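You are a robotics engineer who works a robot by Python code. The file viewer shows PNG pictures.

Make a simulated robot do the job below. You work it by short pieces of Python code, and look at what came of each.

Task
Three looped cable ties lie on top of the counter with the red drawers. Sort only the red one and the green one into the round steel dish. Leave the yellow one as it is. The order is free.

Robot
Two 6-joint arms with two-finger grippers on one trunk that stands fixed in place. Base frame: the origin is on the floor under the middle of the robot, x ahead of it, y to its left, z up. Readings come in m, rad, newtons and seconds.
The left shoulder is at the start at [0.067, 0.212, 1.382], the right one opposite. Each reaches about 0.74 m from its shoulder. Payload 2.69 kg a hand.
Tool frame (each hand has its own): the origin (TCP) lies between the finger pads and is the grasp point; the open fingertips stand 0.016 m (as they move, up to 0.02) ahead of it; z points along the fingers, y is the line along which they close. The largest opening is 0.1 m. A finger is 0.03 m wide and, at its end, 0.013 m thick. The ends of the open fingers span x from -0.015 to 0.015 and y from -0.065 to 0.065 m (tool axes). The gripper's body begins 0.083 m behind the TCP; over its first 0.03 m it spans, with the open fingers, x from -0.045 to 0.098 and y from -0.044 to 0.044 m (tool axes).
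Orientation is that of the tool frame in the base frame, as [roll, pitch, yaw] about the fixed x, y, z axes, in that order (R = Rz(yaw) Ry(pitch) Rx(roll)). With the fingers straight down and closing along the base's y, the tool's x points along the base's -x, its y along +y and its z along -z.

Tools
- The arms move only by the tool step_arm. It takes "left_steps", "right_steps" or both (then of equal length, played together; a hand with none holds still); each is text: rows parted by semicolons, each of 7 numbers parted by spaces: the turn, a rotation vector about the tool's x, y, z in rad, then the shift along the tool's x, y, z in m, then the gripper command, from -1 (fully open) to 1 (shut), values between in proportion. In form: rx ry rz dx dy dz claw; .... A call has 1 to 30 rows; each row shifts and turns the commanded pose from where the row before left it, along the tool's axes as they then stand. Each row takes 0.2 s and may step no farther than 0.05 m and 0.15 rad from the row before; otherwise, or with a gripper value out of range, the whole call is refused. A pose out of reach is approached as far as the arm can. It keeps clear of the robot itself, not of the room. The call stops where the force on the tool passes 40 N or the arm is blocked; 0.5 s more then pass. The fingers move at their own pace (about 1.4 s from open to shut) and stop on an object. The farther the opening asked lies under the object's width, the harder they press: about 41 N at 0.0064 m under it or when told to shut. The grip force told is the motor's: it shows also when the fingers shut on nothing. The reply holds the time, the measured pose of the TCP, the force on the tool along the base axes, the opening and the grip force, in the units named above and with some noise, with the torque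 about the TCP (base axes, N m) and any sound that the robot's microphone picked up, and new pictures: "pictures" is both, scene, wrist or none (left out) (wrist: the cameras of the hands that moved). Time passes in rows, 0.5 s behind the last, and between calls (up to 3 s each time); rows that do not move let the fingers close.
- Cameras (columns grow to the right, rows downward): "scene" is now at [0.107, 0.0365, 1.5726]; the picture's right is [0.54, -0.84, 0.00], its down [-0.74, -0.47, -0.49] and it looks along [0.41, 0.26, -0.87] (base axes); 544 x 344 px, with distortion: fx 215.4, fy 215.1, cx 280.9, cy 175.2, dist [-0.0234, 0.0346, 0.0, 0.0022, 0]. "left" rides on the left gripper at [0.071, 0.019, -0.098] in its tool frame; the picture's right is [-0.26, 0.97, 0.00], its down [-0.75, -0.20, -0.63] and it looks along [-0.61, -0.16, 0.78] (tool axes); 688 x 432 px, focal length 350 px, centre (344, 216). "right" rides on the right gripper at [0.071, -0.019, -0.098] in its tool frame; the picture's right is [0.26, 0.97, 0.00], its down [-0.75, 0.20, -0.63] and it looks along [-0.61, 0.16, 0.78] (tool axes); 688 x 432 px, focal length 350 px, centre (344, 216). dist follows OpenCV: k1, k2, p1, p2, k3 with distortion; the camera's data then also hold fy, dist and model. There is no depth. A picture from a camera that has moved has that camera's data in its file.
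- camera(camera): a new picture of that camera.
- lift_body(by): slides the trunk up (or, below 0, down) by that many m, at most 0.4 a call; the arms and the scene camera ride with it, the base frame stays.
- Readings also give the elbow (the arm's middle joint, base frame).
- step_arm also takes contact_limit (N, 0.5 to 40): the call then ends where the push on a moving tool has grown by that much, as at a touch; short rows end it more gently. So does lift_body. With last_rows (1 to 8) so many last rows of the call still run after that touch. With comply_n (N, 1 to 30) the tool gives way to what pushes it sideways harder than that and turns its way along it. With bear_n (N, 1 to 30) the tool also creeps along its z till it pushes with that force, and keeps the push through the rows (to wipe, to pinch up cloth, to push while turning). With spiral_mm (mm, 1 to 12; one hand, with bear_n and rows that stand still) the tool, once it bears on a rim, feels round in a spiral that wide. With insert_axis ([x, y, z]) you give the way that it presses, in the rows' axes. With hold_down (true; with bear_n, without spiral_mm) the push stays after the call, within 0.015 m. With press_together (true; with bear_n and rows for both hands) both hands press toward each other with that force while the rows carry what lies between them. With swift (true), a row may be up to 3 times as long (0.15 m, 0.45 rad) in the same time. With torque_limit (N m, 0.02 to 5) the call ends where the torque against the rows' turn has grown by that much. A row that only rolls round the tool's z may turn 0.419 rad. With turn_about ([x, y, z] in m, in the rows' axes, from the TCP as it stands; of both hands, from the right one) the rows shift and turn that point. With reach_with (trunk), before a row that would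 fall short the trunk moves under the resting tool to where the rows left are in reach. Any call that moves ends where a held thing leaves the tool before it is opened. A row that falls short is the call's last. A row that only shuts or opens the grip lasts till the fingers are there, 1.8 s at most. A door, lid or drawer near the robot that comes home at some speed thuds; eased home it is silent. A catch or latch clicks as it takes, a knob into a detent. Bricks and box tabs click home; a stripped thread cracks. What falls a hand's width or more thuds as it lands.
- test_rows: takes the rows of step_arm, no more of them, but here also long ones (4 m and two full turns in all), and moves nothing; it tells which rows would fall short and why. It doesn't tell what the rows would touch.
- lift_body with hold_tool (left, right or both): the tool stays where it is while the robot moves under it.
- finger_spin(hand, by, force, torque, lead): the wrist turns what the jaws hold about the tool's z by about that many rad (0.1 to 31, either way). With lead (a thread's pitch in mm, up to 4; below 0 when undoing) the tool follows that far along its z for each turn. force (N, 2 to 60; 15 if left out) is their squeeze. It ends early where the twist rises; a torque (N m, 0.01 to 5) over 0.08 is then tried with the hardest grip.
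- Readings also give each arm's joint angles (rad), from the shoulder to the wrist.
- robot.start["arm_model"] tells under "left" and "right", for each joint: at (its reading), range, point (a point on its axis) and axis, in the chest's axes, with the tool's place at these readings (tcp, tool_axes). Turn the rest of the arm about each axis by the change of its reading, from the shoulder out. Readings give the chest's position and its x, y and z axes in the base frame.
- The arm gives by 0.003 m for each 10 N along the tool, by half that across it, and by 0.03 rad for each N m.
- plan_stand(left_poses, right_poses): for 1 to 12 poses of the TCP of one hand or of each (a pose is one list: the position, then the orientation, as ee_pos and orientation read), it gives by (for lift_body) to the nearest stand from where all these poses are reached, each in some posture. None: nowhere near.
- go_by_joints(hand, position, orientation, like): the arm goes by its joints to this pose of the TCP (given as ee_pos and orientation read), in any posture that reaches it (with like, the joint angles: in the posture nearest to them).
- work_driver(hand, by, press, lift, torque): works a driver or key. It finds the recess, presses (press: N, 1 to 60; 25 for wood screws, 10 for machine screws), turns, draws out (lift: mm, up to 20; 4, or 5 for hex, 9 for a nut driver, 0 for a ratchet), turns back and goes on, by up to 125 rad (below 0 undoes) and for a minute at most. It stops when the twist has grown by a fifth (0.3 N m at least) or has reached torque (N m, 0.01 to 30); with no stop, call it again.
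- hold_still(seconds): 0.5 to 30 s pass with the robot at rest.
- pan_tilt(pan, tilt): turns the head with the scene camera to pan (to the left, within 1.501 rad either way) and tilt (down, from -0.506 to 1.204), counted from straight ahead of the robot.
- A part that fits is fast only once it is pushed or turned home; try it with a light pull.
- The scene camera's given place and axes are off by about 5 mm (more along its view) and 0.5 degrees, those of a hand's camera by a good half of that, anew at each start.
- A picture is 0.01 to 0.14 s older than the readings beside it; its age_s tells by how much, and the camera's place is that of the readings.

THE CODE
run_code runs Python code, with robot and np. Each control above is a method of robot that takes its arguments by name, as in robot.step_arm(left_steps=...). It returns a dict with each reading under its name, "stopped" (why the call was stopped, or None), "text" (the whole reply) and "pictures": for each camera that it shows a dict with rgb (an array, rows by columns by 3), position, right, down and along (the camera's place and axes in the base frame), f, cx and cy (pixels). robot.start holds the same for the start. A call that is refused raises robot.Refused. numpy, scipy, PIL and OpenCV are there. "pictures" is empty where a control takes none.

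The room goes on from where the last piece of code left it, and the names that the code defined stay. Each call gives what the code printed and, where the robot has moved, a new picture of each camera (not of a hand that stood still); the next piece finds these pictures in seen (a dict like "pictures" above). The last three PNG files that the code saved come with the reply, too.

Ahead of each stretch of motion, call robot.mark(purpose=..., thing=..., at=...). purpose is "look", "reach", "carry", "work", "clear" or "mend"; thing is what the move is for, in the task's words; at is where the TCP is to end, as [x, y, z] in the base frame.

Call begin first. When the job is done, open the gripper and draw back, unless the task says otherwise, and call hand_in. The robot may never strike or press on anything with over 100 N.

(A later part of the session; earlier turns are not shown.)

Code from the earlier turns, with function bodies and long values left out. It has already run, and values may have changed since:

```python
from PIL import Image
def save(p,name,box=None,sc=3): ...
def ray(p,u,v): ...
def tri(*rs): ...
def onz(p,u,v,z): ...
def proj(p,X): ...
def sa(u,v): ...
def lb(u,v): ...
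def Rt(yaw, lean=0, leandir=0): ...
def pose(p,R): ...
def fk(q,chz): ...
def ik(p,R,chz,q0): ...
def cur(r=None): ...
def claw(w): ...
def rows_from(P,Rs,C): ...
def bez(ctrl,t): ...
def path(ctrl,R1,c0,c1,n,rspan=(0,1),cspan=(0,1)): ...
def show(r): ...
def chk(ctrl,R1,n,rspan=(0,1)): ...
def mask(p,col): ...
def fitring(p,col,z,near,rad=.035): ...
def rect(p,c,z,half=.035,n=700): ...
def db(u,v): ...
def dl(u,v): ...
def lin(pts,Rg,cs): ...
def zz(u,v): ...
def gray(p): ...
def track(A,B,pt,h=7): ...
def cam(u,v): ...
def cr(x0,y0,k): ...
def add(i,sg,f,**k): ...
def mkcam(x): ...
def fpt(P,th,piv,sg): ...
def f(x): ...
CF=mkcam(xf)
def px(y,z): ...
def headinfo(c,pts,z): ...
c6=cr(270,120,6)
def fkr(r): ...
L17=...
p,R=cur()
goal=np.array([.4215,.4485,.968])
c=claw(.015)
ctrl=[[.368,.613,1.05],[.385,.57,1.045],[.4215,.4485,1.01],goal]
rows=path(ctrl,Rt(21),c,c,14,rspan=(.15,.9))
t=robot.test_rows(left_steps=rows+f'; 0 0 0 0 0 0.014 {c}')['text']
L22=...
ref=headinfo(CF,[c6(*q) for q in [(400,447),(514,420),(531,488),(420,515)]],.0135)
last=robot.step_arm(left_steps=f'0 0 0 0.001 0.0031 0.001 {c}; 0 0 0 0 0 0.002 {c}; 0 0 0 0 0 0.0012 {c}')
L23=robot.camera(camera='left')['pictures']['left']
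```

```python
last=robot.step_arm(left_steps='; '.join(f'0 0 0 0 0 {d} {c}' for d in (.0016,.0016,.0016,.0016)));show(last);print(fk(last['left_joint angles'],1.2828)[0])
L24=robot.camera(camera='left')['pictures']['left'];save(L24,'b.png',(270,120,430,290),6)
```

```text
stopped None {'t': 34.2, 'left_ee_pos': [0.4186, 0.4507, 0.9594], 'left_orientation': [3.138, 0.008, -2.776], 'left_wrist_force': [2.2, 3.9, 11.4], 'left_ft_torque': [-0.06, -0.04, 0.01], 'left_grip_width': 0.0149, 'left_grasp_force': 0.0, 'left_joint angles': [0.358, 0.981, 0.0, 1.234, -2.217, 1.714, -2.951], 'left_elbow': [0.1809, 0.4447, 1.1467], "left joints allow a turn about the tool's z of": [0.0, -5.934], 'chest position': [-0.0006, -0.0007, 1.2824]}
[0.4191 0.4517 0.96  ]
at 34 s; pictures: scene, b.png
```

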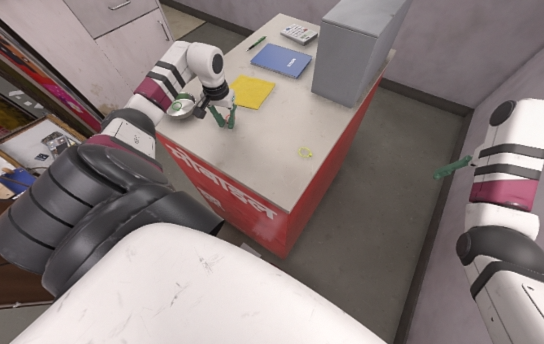

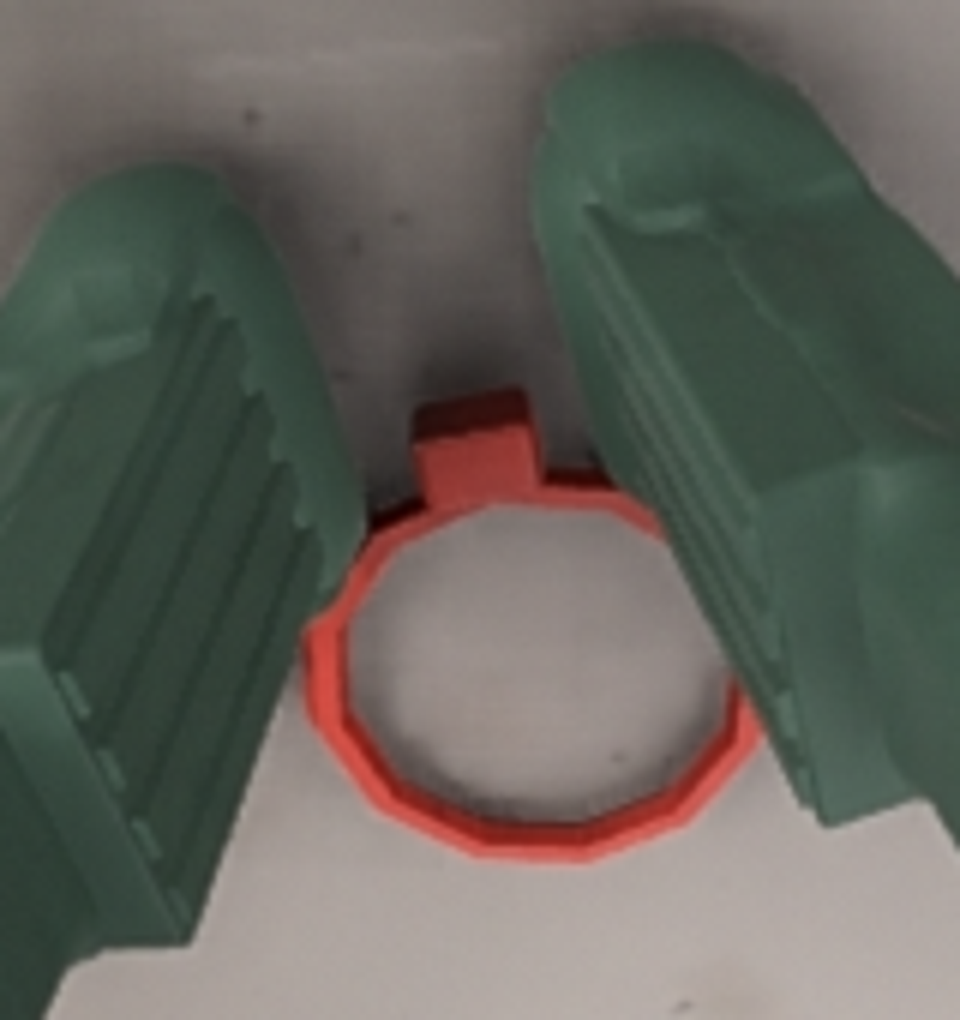

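```python
c=claw(.003)
last=robot.step_arm(left_steps=f'0 0 0 0 0 0.0008 {claw(.015)}; 0 0 0 0 0 0 {c}');show(last)
L25=robot.camera(camera='left')['pictures']['left'];save(L25,'a.png',(270,120,430,290),6)
if last['left_grasp_force']>15 and .0064<last['left_grip_width']<.008:
    robot.mark(purpose='carry',thing='red cable tie',at=[.372,.606,.978])
    last=robot.step_arm(left_steps='; '.join(f'0 0 0 0 0 {-d} {c}' for d in (.0015,.0015,.002,.002,.003)));show(last)
    L26=robot.camera(camera='left')['pictures']['left'];save(L26,'b.png',(270,120,430,290),6)
```

```text
stopped None {'t': 35.5, 'left_ee_pos': [0.4182, 0.4493, 0.9592], 'left_orientation': [3.135, 0.004, -2.779], 'left_wrist_force': [1.8, -0.8, 8.7], 'left_ft_torque': [-0.04, -0.03, 0.03], 'left_grip_width': 0.0071, 'left_grasp_force': 25.4, 'left_joint angles': [0.361, 0.976, 0.0, 1.23, -2.224, 1.717, -2.955], 'left_elbow': [0.1827, 0.4438, 1.1445], "left joints allow a turn about the tool's z of": [0.0, -5.934], 'chest position': [-0.0012, -0.0025, 1.2814]}
stopped None {'t': 36.8, 'left_ee_pos': [0.4192, 0.4514, 0.9644], 'left_orientation': [3.132, -0.001, -2.78], 'left_wrist_force': [-0.3, -0.7, 0.9], 'left_ft_torque': [0.01, 0.05, 0.0], 'left_grip_width': 0.0071, 'left_grasp_force': 25.5, 'left_joint angles': [0.368, 0.986, 0.0, 1.243, -2.217, 1.737, -2.946], 'left_elbow': [0.1813, 0.443, 1.1483], "left joints allow a turn about the tool's z of": [0.0, -5.934], 'chest position': [0.0, -0.0002, 1.2833]}
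at 37 s; pictures: scene, left, a.png, b.png
```

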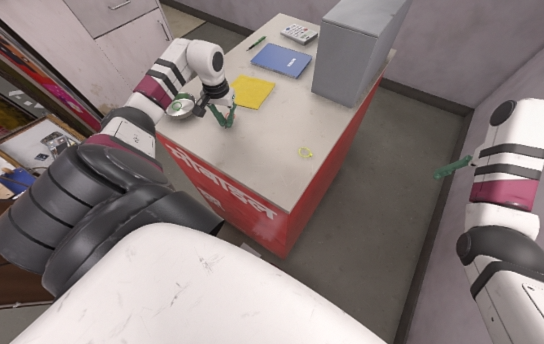

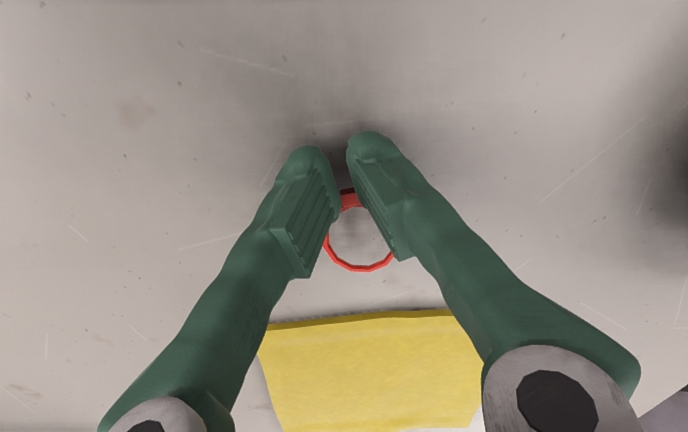

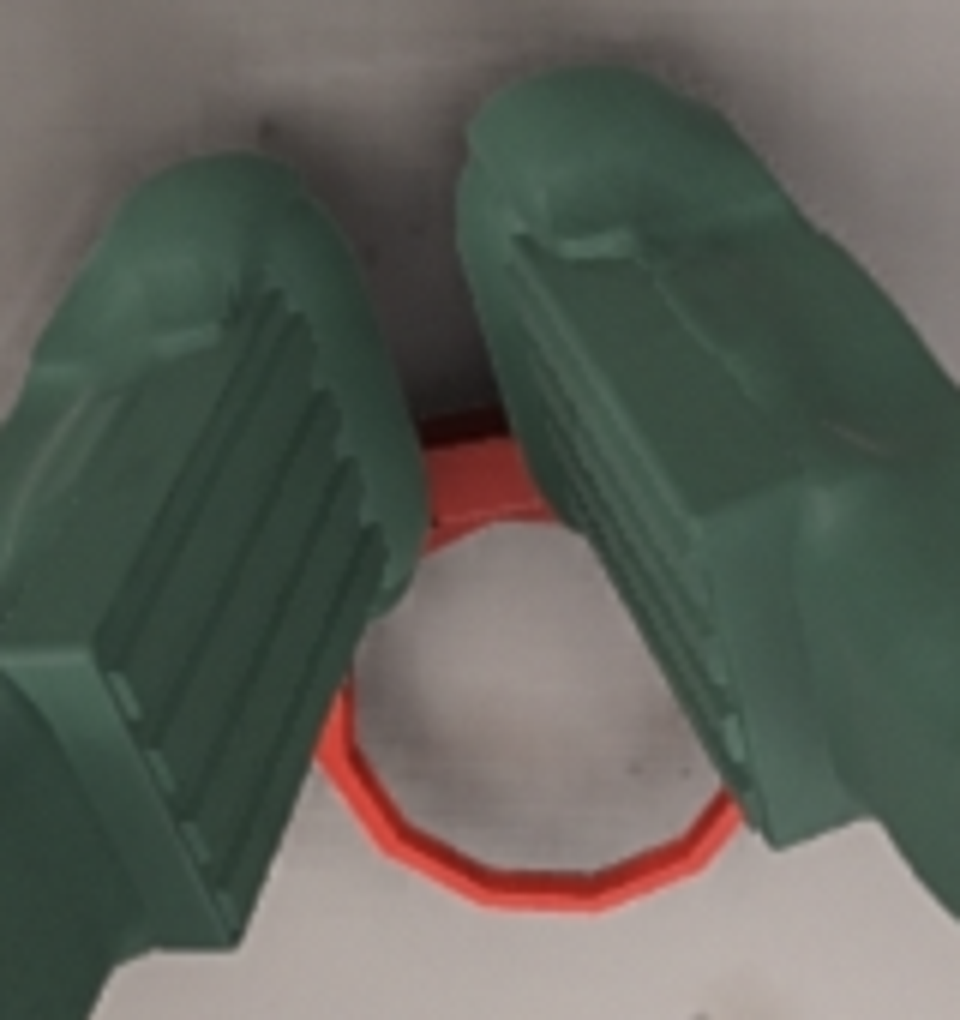

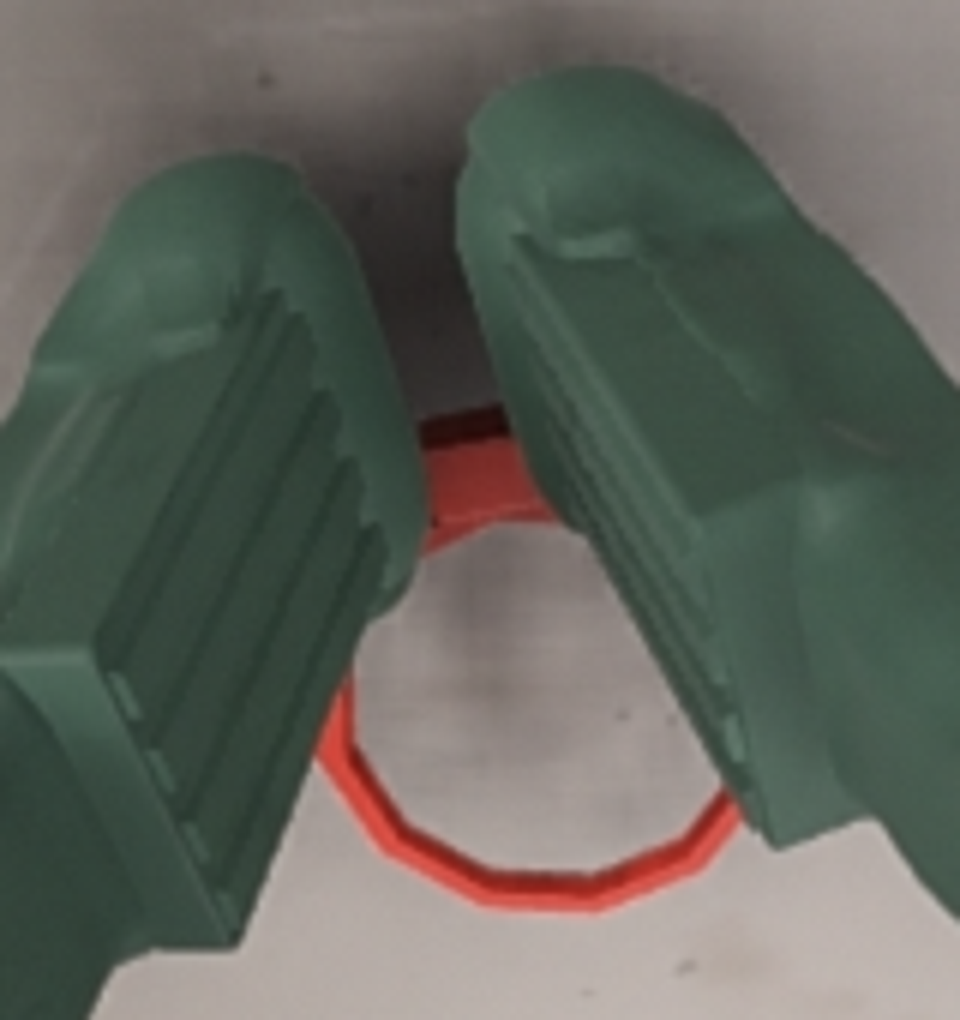

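```python
Rd2=Rt(50,10,50);over=np.array([.375,.605,1.002]);p,R=cur()
ctrl=[[.419,.452,1.015],[.385,.57,1.035],over]
for x in np.linspace(0,1,11):
    X=bez([p]+ctrl,x);print(X,round(np.linalg.norm(X[:2]-[.384,.623]),3))
rows=path(ctrl,Rd2,c,c,13)
t=robot.test_rows(left_steps=rows)['text'];print(t)
if 'every row' in t:
    robot.mark(purpose='carry',thing='red cable tie',at=[.375,.605,.977])
    last=robot.step_arm(left_steps=rows);show(last)
```

```text
[0.4192 0.4514 0.9644] 0.175
[0.4182 0.4549 0.9786] 0.172
[0.4155 0.4642 0.9909] 0.162
[0.4115 0.4782 1.0011] 0.147
[0.4064 0.4956 1.009 ] 0.129
[0.4008 0.5153 1.0145] 0.109
[0.3948 0.536  1.0176] 0.088
[0.3889 0.5565 1.018 ] 0.067
[0.3834 0.5756 1.0156] 0.047
[0.3787 0.5922 1.0103] 0.031
[0.375 0.605 1.002] 0.02
every row is in reach
stopped None {'t': 40.0, 'left_ee_pos': [0.3748, 0.6061, 1.0016], 'left_orientation': [-3.138, 0.172, -2.262], 'left_wrist_force': [-0.5, 0.3, 0.1], 'left_ft_torque': [0.0, 0.01, -0.01], 'left_grip_width': 0.0071, 'left_grasp_force': 25.4, 'left_joint angles': [0.204, 1.297, 0.0, 0.958, -1.957, 1.415, -2.786], 'left_elbow': [0.1293, 0.4852, 1.2111], "left joints allow a turn about the tool's z of": [0.175, -5.76], 'chest position': [0.0, 0.0001, 1.2833]}
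at 40 s; pictures: scene, left
```

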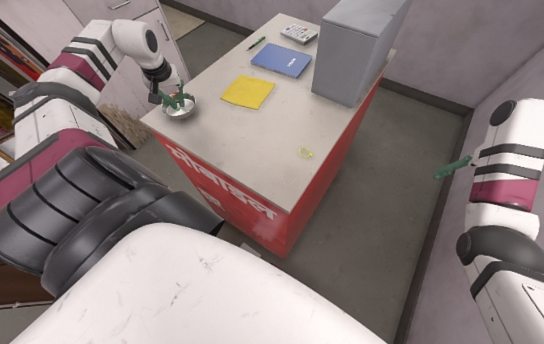

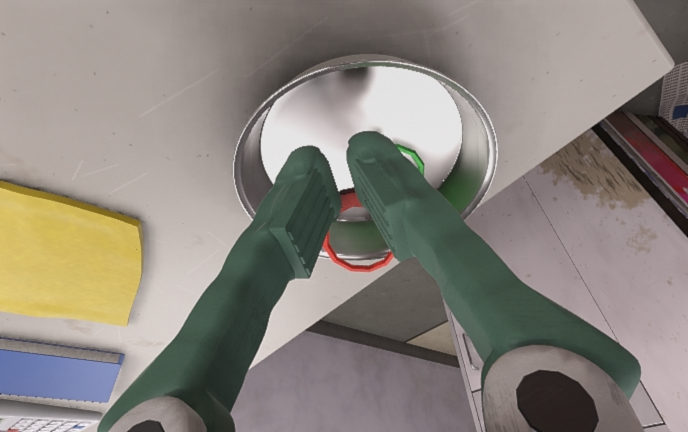

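```python
goal=np.array([.375,.606,.977])
last=robot.step_arm(left_steps=path([goal],Rd2,c,c,4),contact_limit=4);show(last)
if not last['stopped'] or last['left_ee_pos'][2]<.982:
    robot.mark(purpose='clear',thing='red cable tie',at=goal.tolist())
    last=robot.step_arm(left_steps=f'0 0 0 0 0 0 {claw(.016)}');show(last)
p,R=cur();end=np.array([.30,.50,1.075]);ctrl=[[.375,.606,1.06],end]
rows=path(ctrl,Rt(50,5,50),claw(.016),-1,11,cspan=(.36,1))
print(robot.test_rows(left_steps=rows)['text'])
```

```text
stopped None {'t': 41.4, 'left_ee_pos': [0.3751, 0.6057, 0.9764], 'left_orientation': [-3.138, 0.17, -2.272], 'left_wrist_force': [-0.6, -0.1, 0.0], 'left_ft_torque': [-0.02, 0.03, -0.01], 'left_grip_width': 0.0071, 'left_grasp_force': 25.0, 'left_joint angles': [0.208, 1.243, 0.0, 0.916, -1.997, 1.375, -2.819], 'left_elbow': [0.1383, 0.4793, 1.1979], "left joints allow a turn about the tool's z of": [0.175, -5.76], 'chest position': [0.0009, -0.0003, 1.2822]}
stopped None {'t': 42.2, 'left_ee_pos': [0.3747, 0.6053, 0.9769], 'left_orientation': [-3.138, 0.17, -2.272], 'left_wrist_force': [0.5, -0.1, -0.4], 'left_mean force': [-0.06, 0.14, -0.11], 'left_ft_torque': [-0.01, 0.04, 0.02], 'left_grip_width': 0.0164, 'left_grasp_force': 0.1, 'left_joint angles': [0.204, 1.244, 0.0, 0.922, -1.993, 1.375, -2.817], 'left_elbow': [0.1324, 0.4832, 1.1966], "left joints allow a turn about the tool's z of": [0.175, -5.76], 'chest position': [0.0008, -0.0004, 1.2822]}
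left hand would fall short: row 9, 10, 11 (row 9: the arm can't take that pose from this posture; short by 0.014 m and 0.0 rad; the last pose is in reach with the trunk moved by 0.05 m; with reach_with the robot looks for a place from which the rows are in reach)
at 42 s; pictures: scene, left
```

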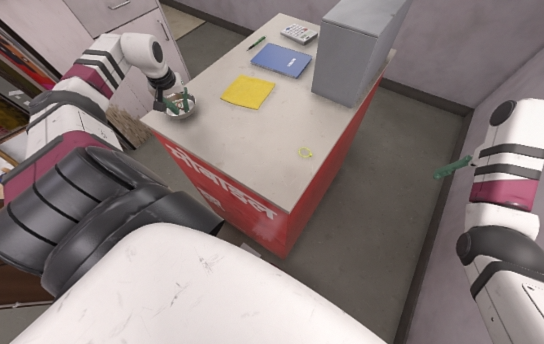

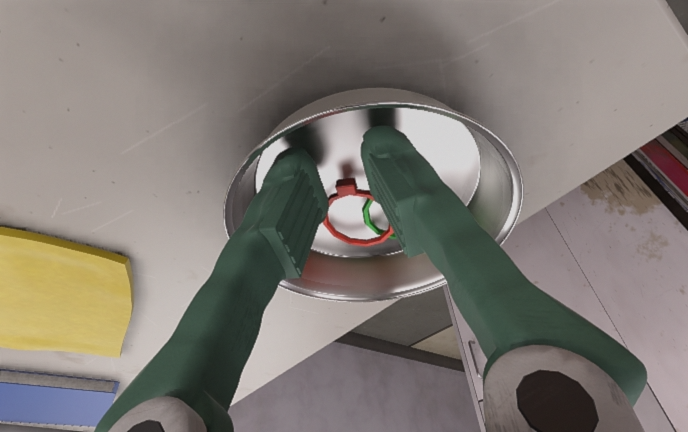

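```python
for end,Re in [([.35,.555,1.10],Rd2),([.36,.56,1.09],Rt(50,5,50)),([.37,.58,1.08],Rd2)]:
    rows=path([[.375,.606,1.06],end],Re,claw(.016),-1,10,cspan=(.3,.9))
    t=robot.test_rows(left_steps=rows)['text'];print(t)
    if 'every row' in t:
        robot.mark(purpose='clear',thing='round steel dish',at=end)
        last=robot.step_arm(left_steps=rows);show(last);break
LF=robot.camera(camera='left')['pictures']['left'];SF=robot.camera(camera='scene')['pictures']['scene']
save(SF,'a.png',(140,70,340,180),6);save(LF,'b.png',(230,20,480,220),4)
```

```text
every row is in reach
stopped None {'t': 44.7, 'left_ee_pos': [0.3499, 0.5528, 1.098], 'left_orientation': [3.138, 0.181, -2.271], 'left_wrist_force': [0.4, 0.9, -0.5], 'left_ft_torque': [0.02, 0.01, 0.01], 'left_grip_width': 0.1, 'left_grasp_force': 0.1, 'left_joint angles': [-0.099, 1.703, 0.0, 1.367, -1.534, 1.363, -2.489], 'left_elbow': [0.0907, 0.4997, 1.3173], "left joints allow a turn about the tool's z of": [0.524, -5.411], 'chest position': [0.0008, -0.0004, 1.2822]}
at 45 s; pictures: scene, left, a.png, b.png
```

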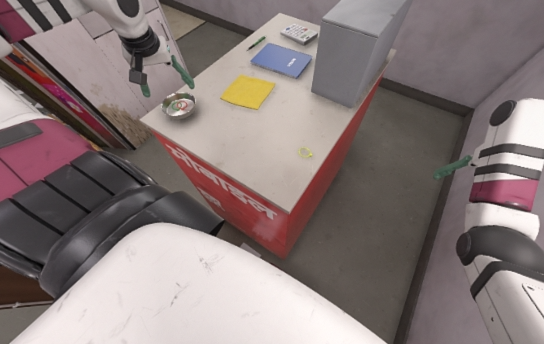

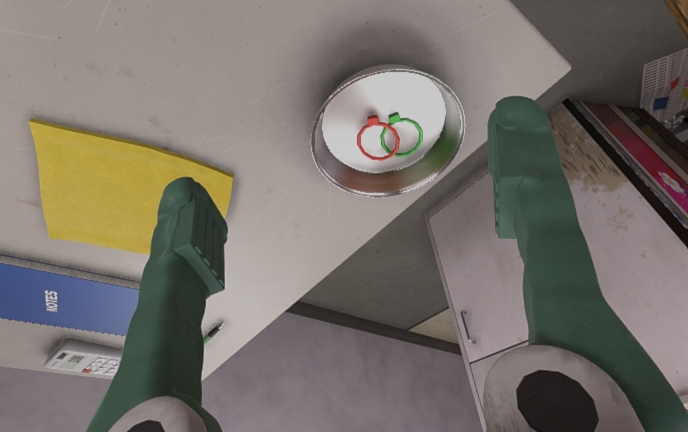

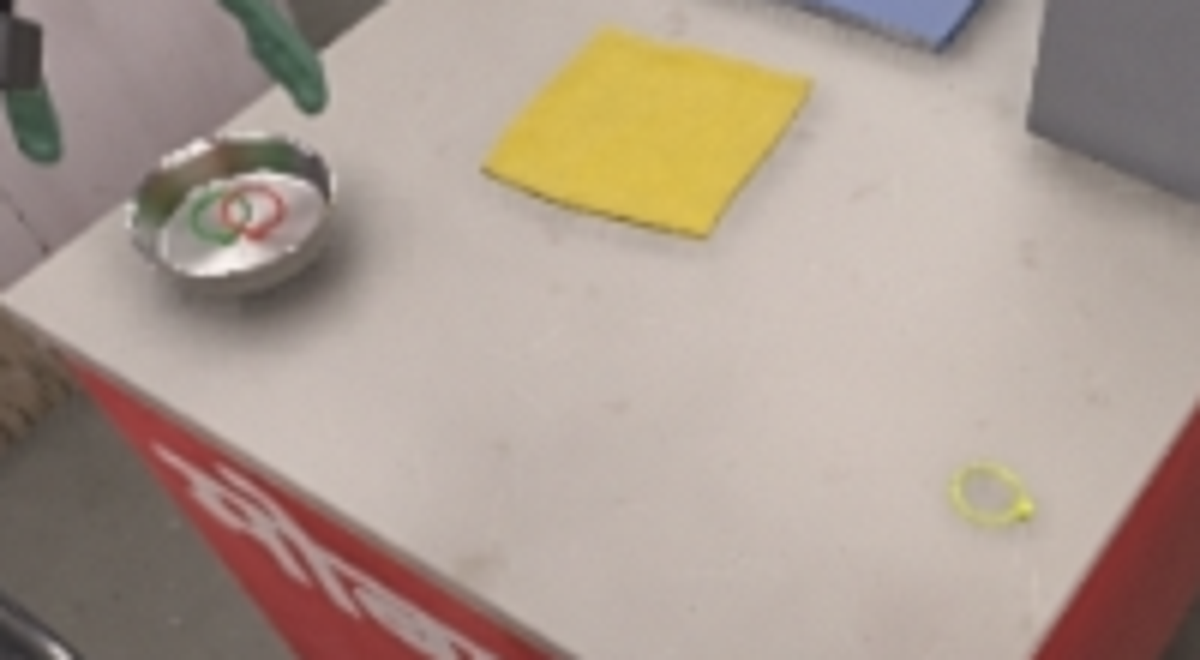

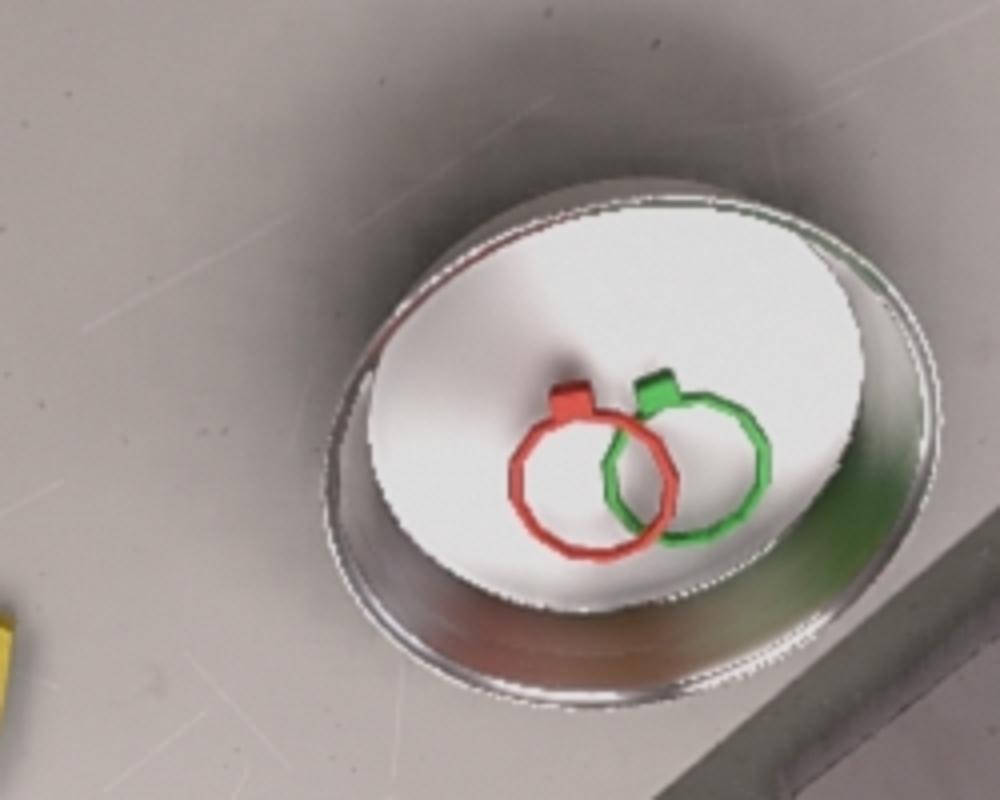

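Request:
hand_in()

```text
Handed in.
```

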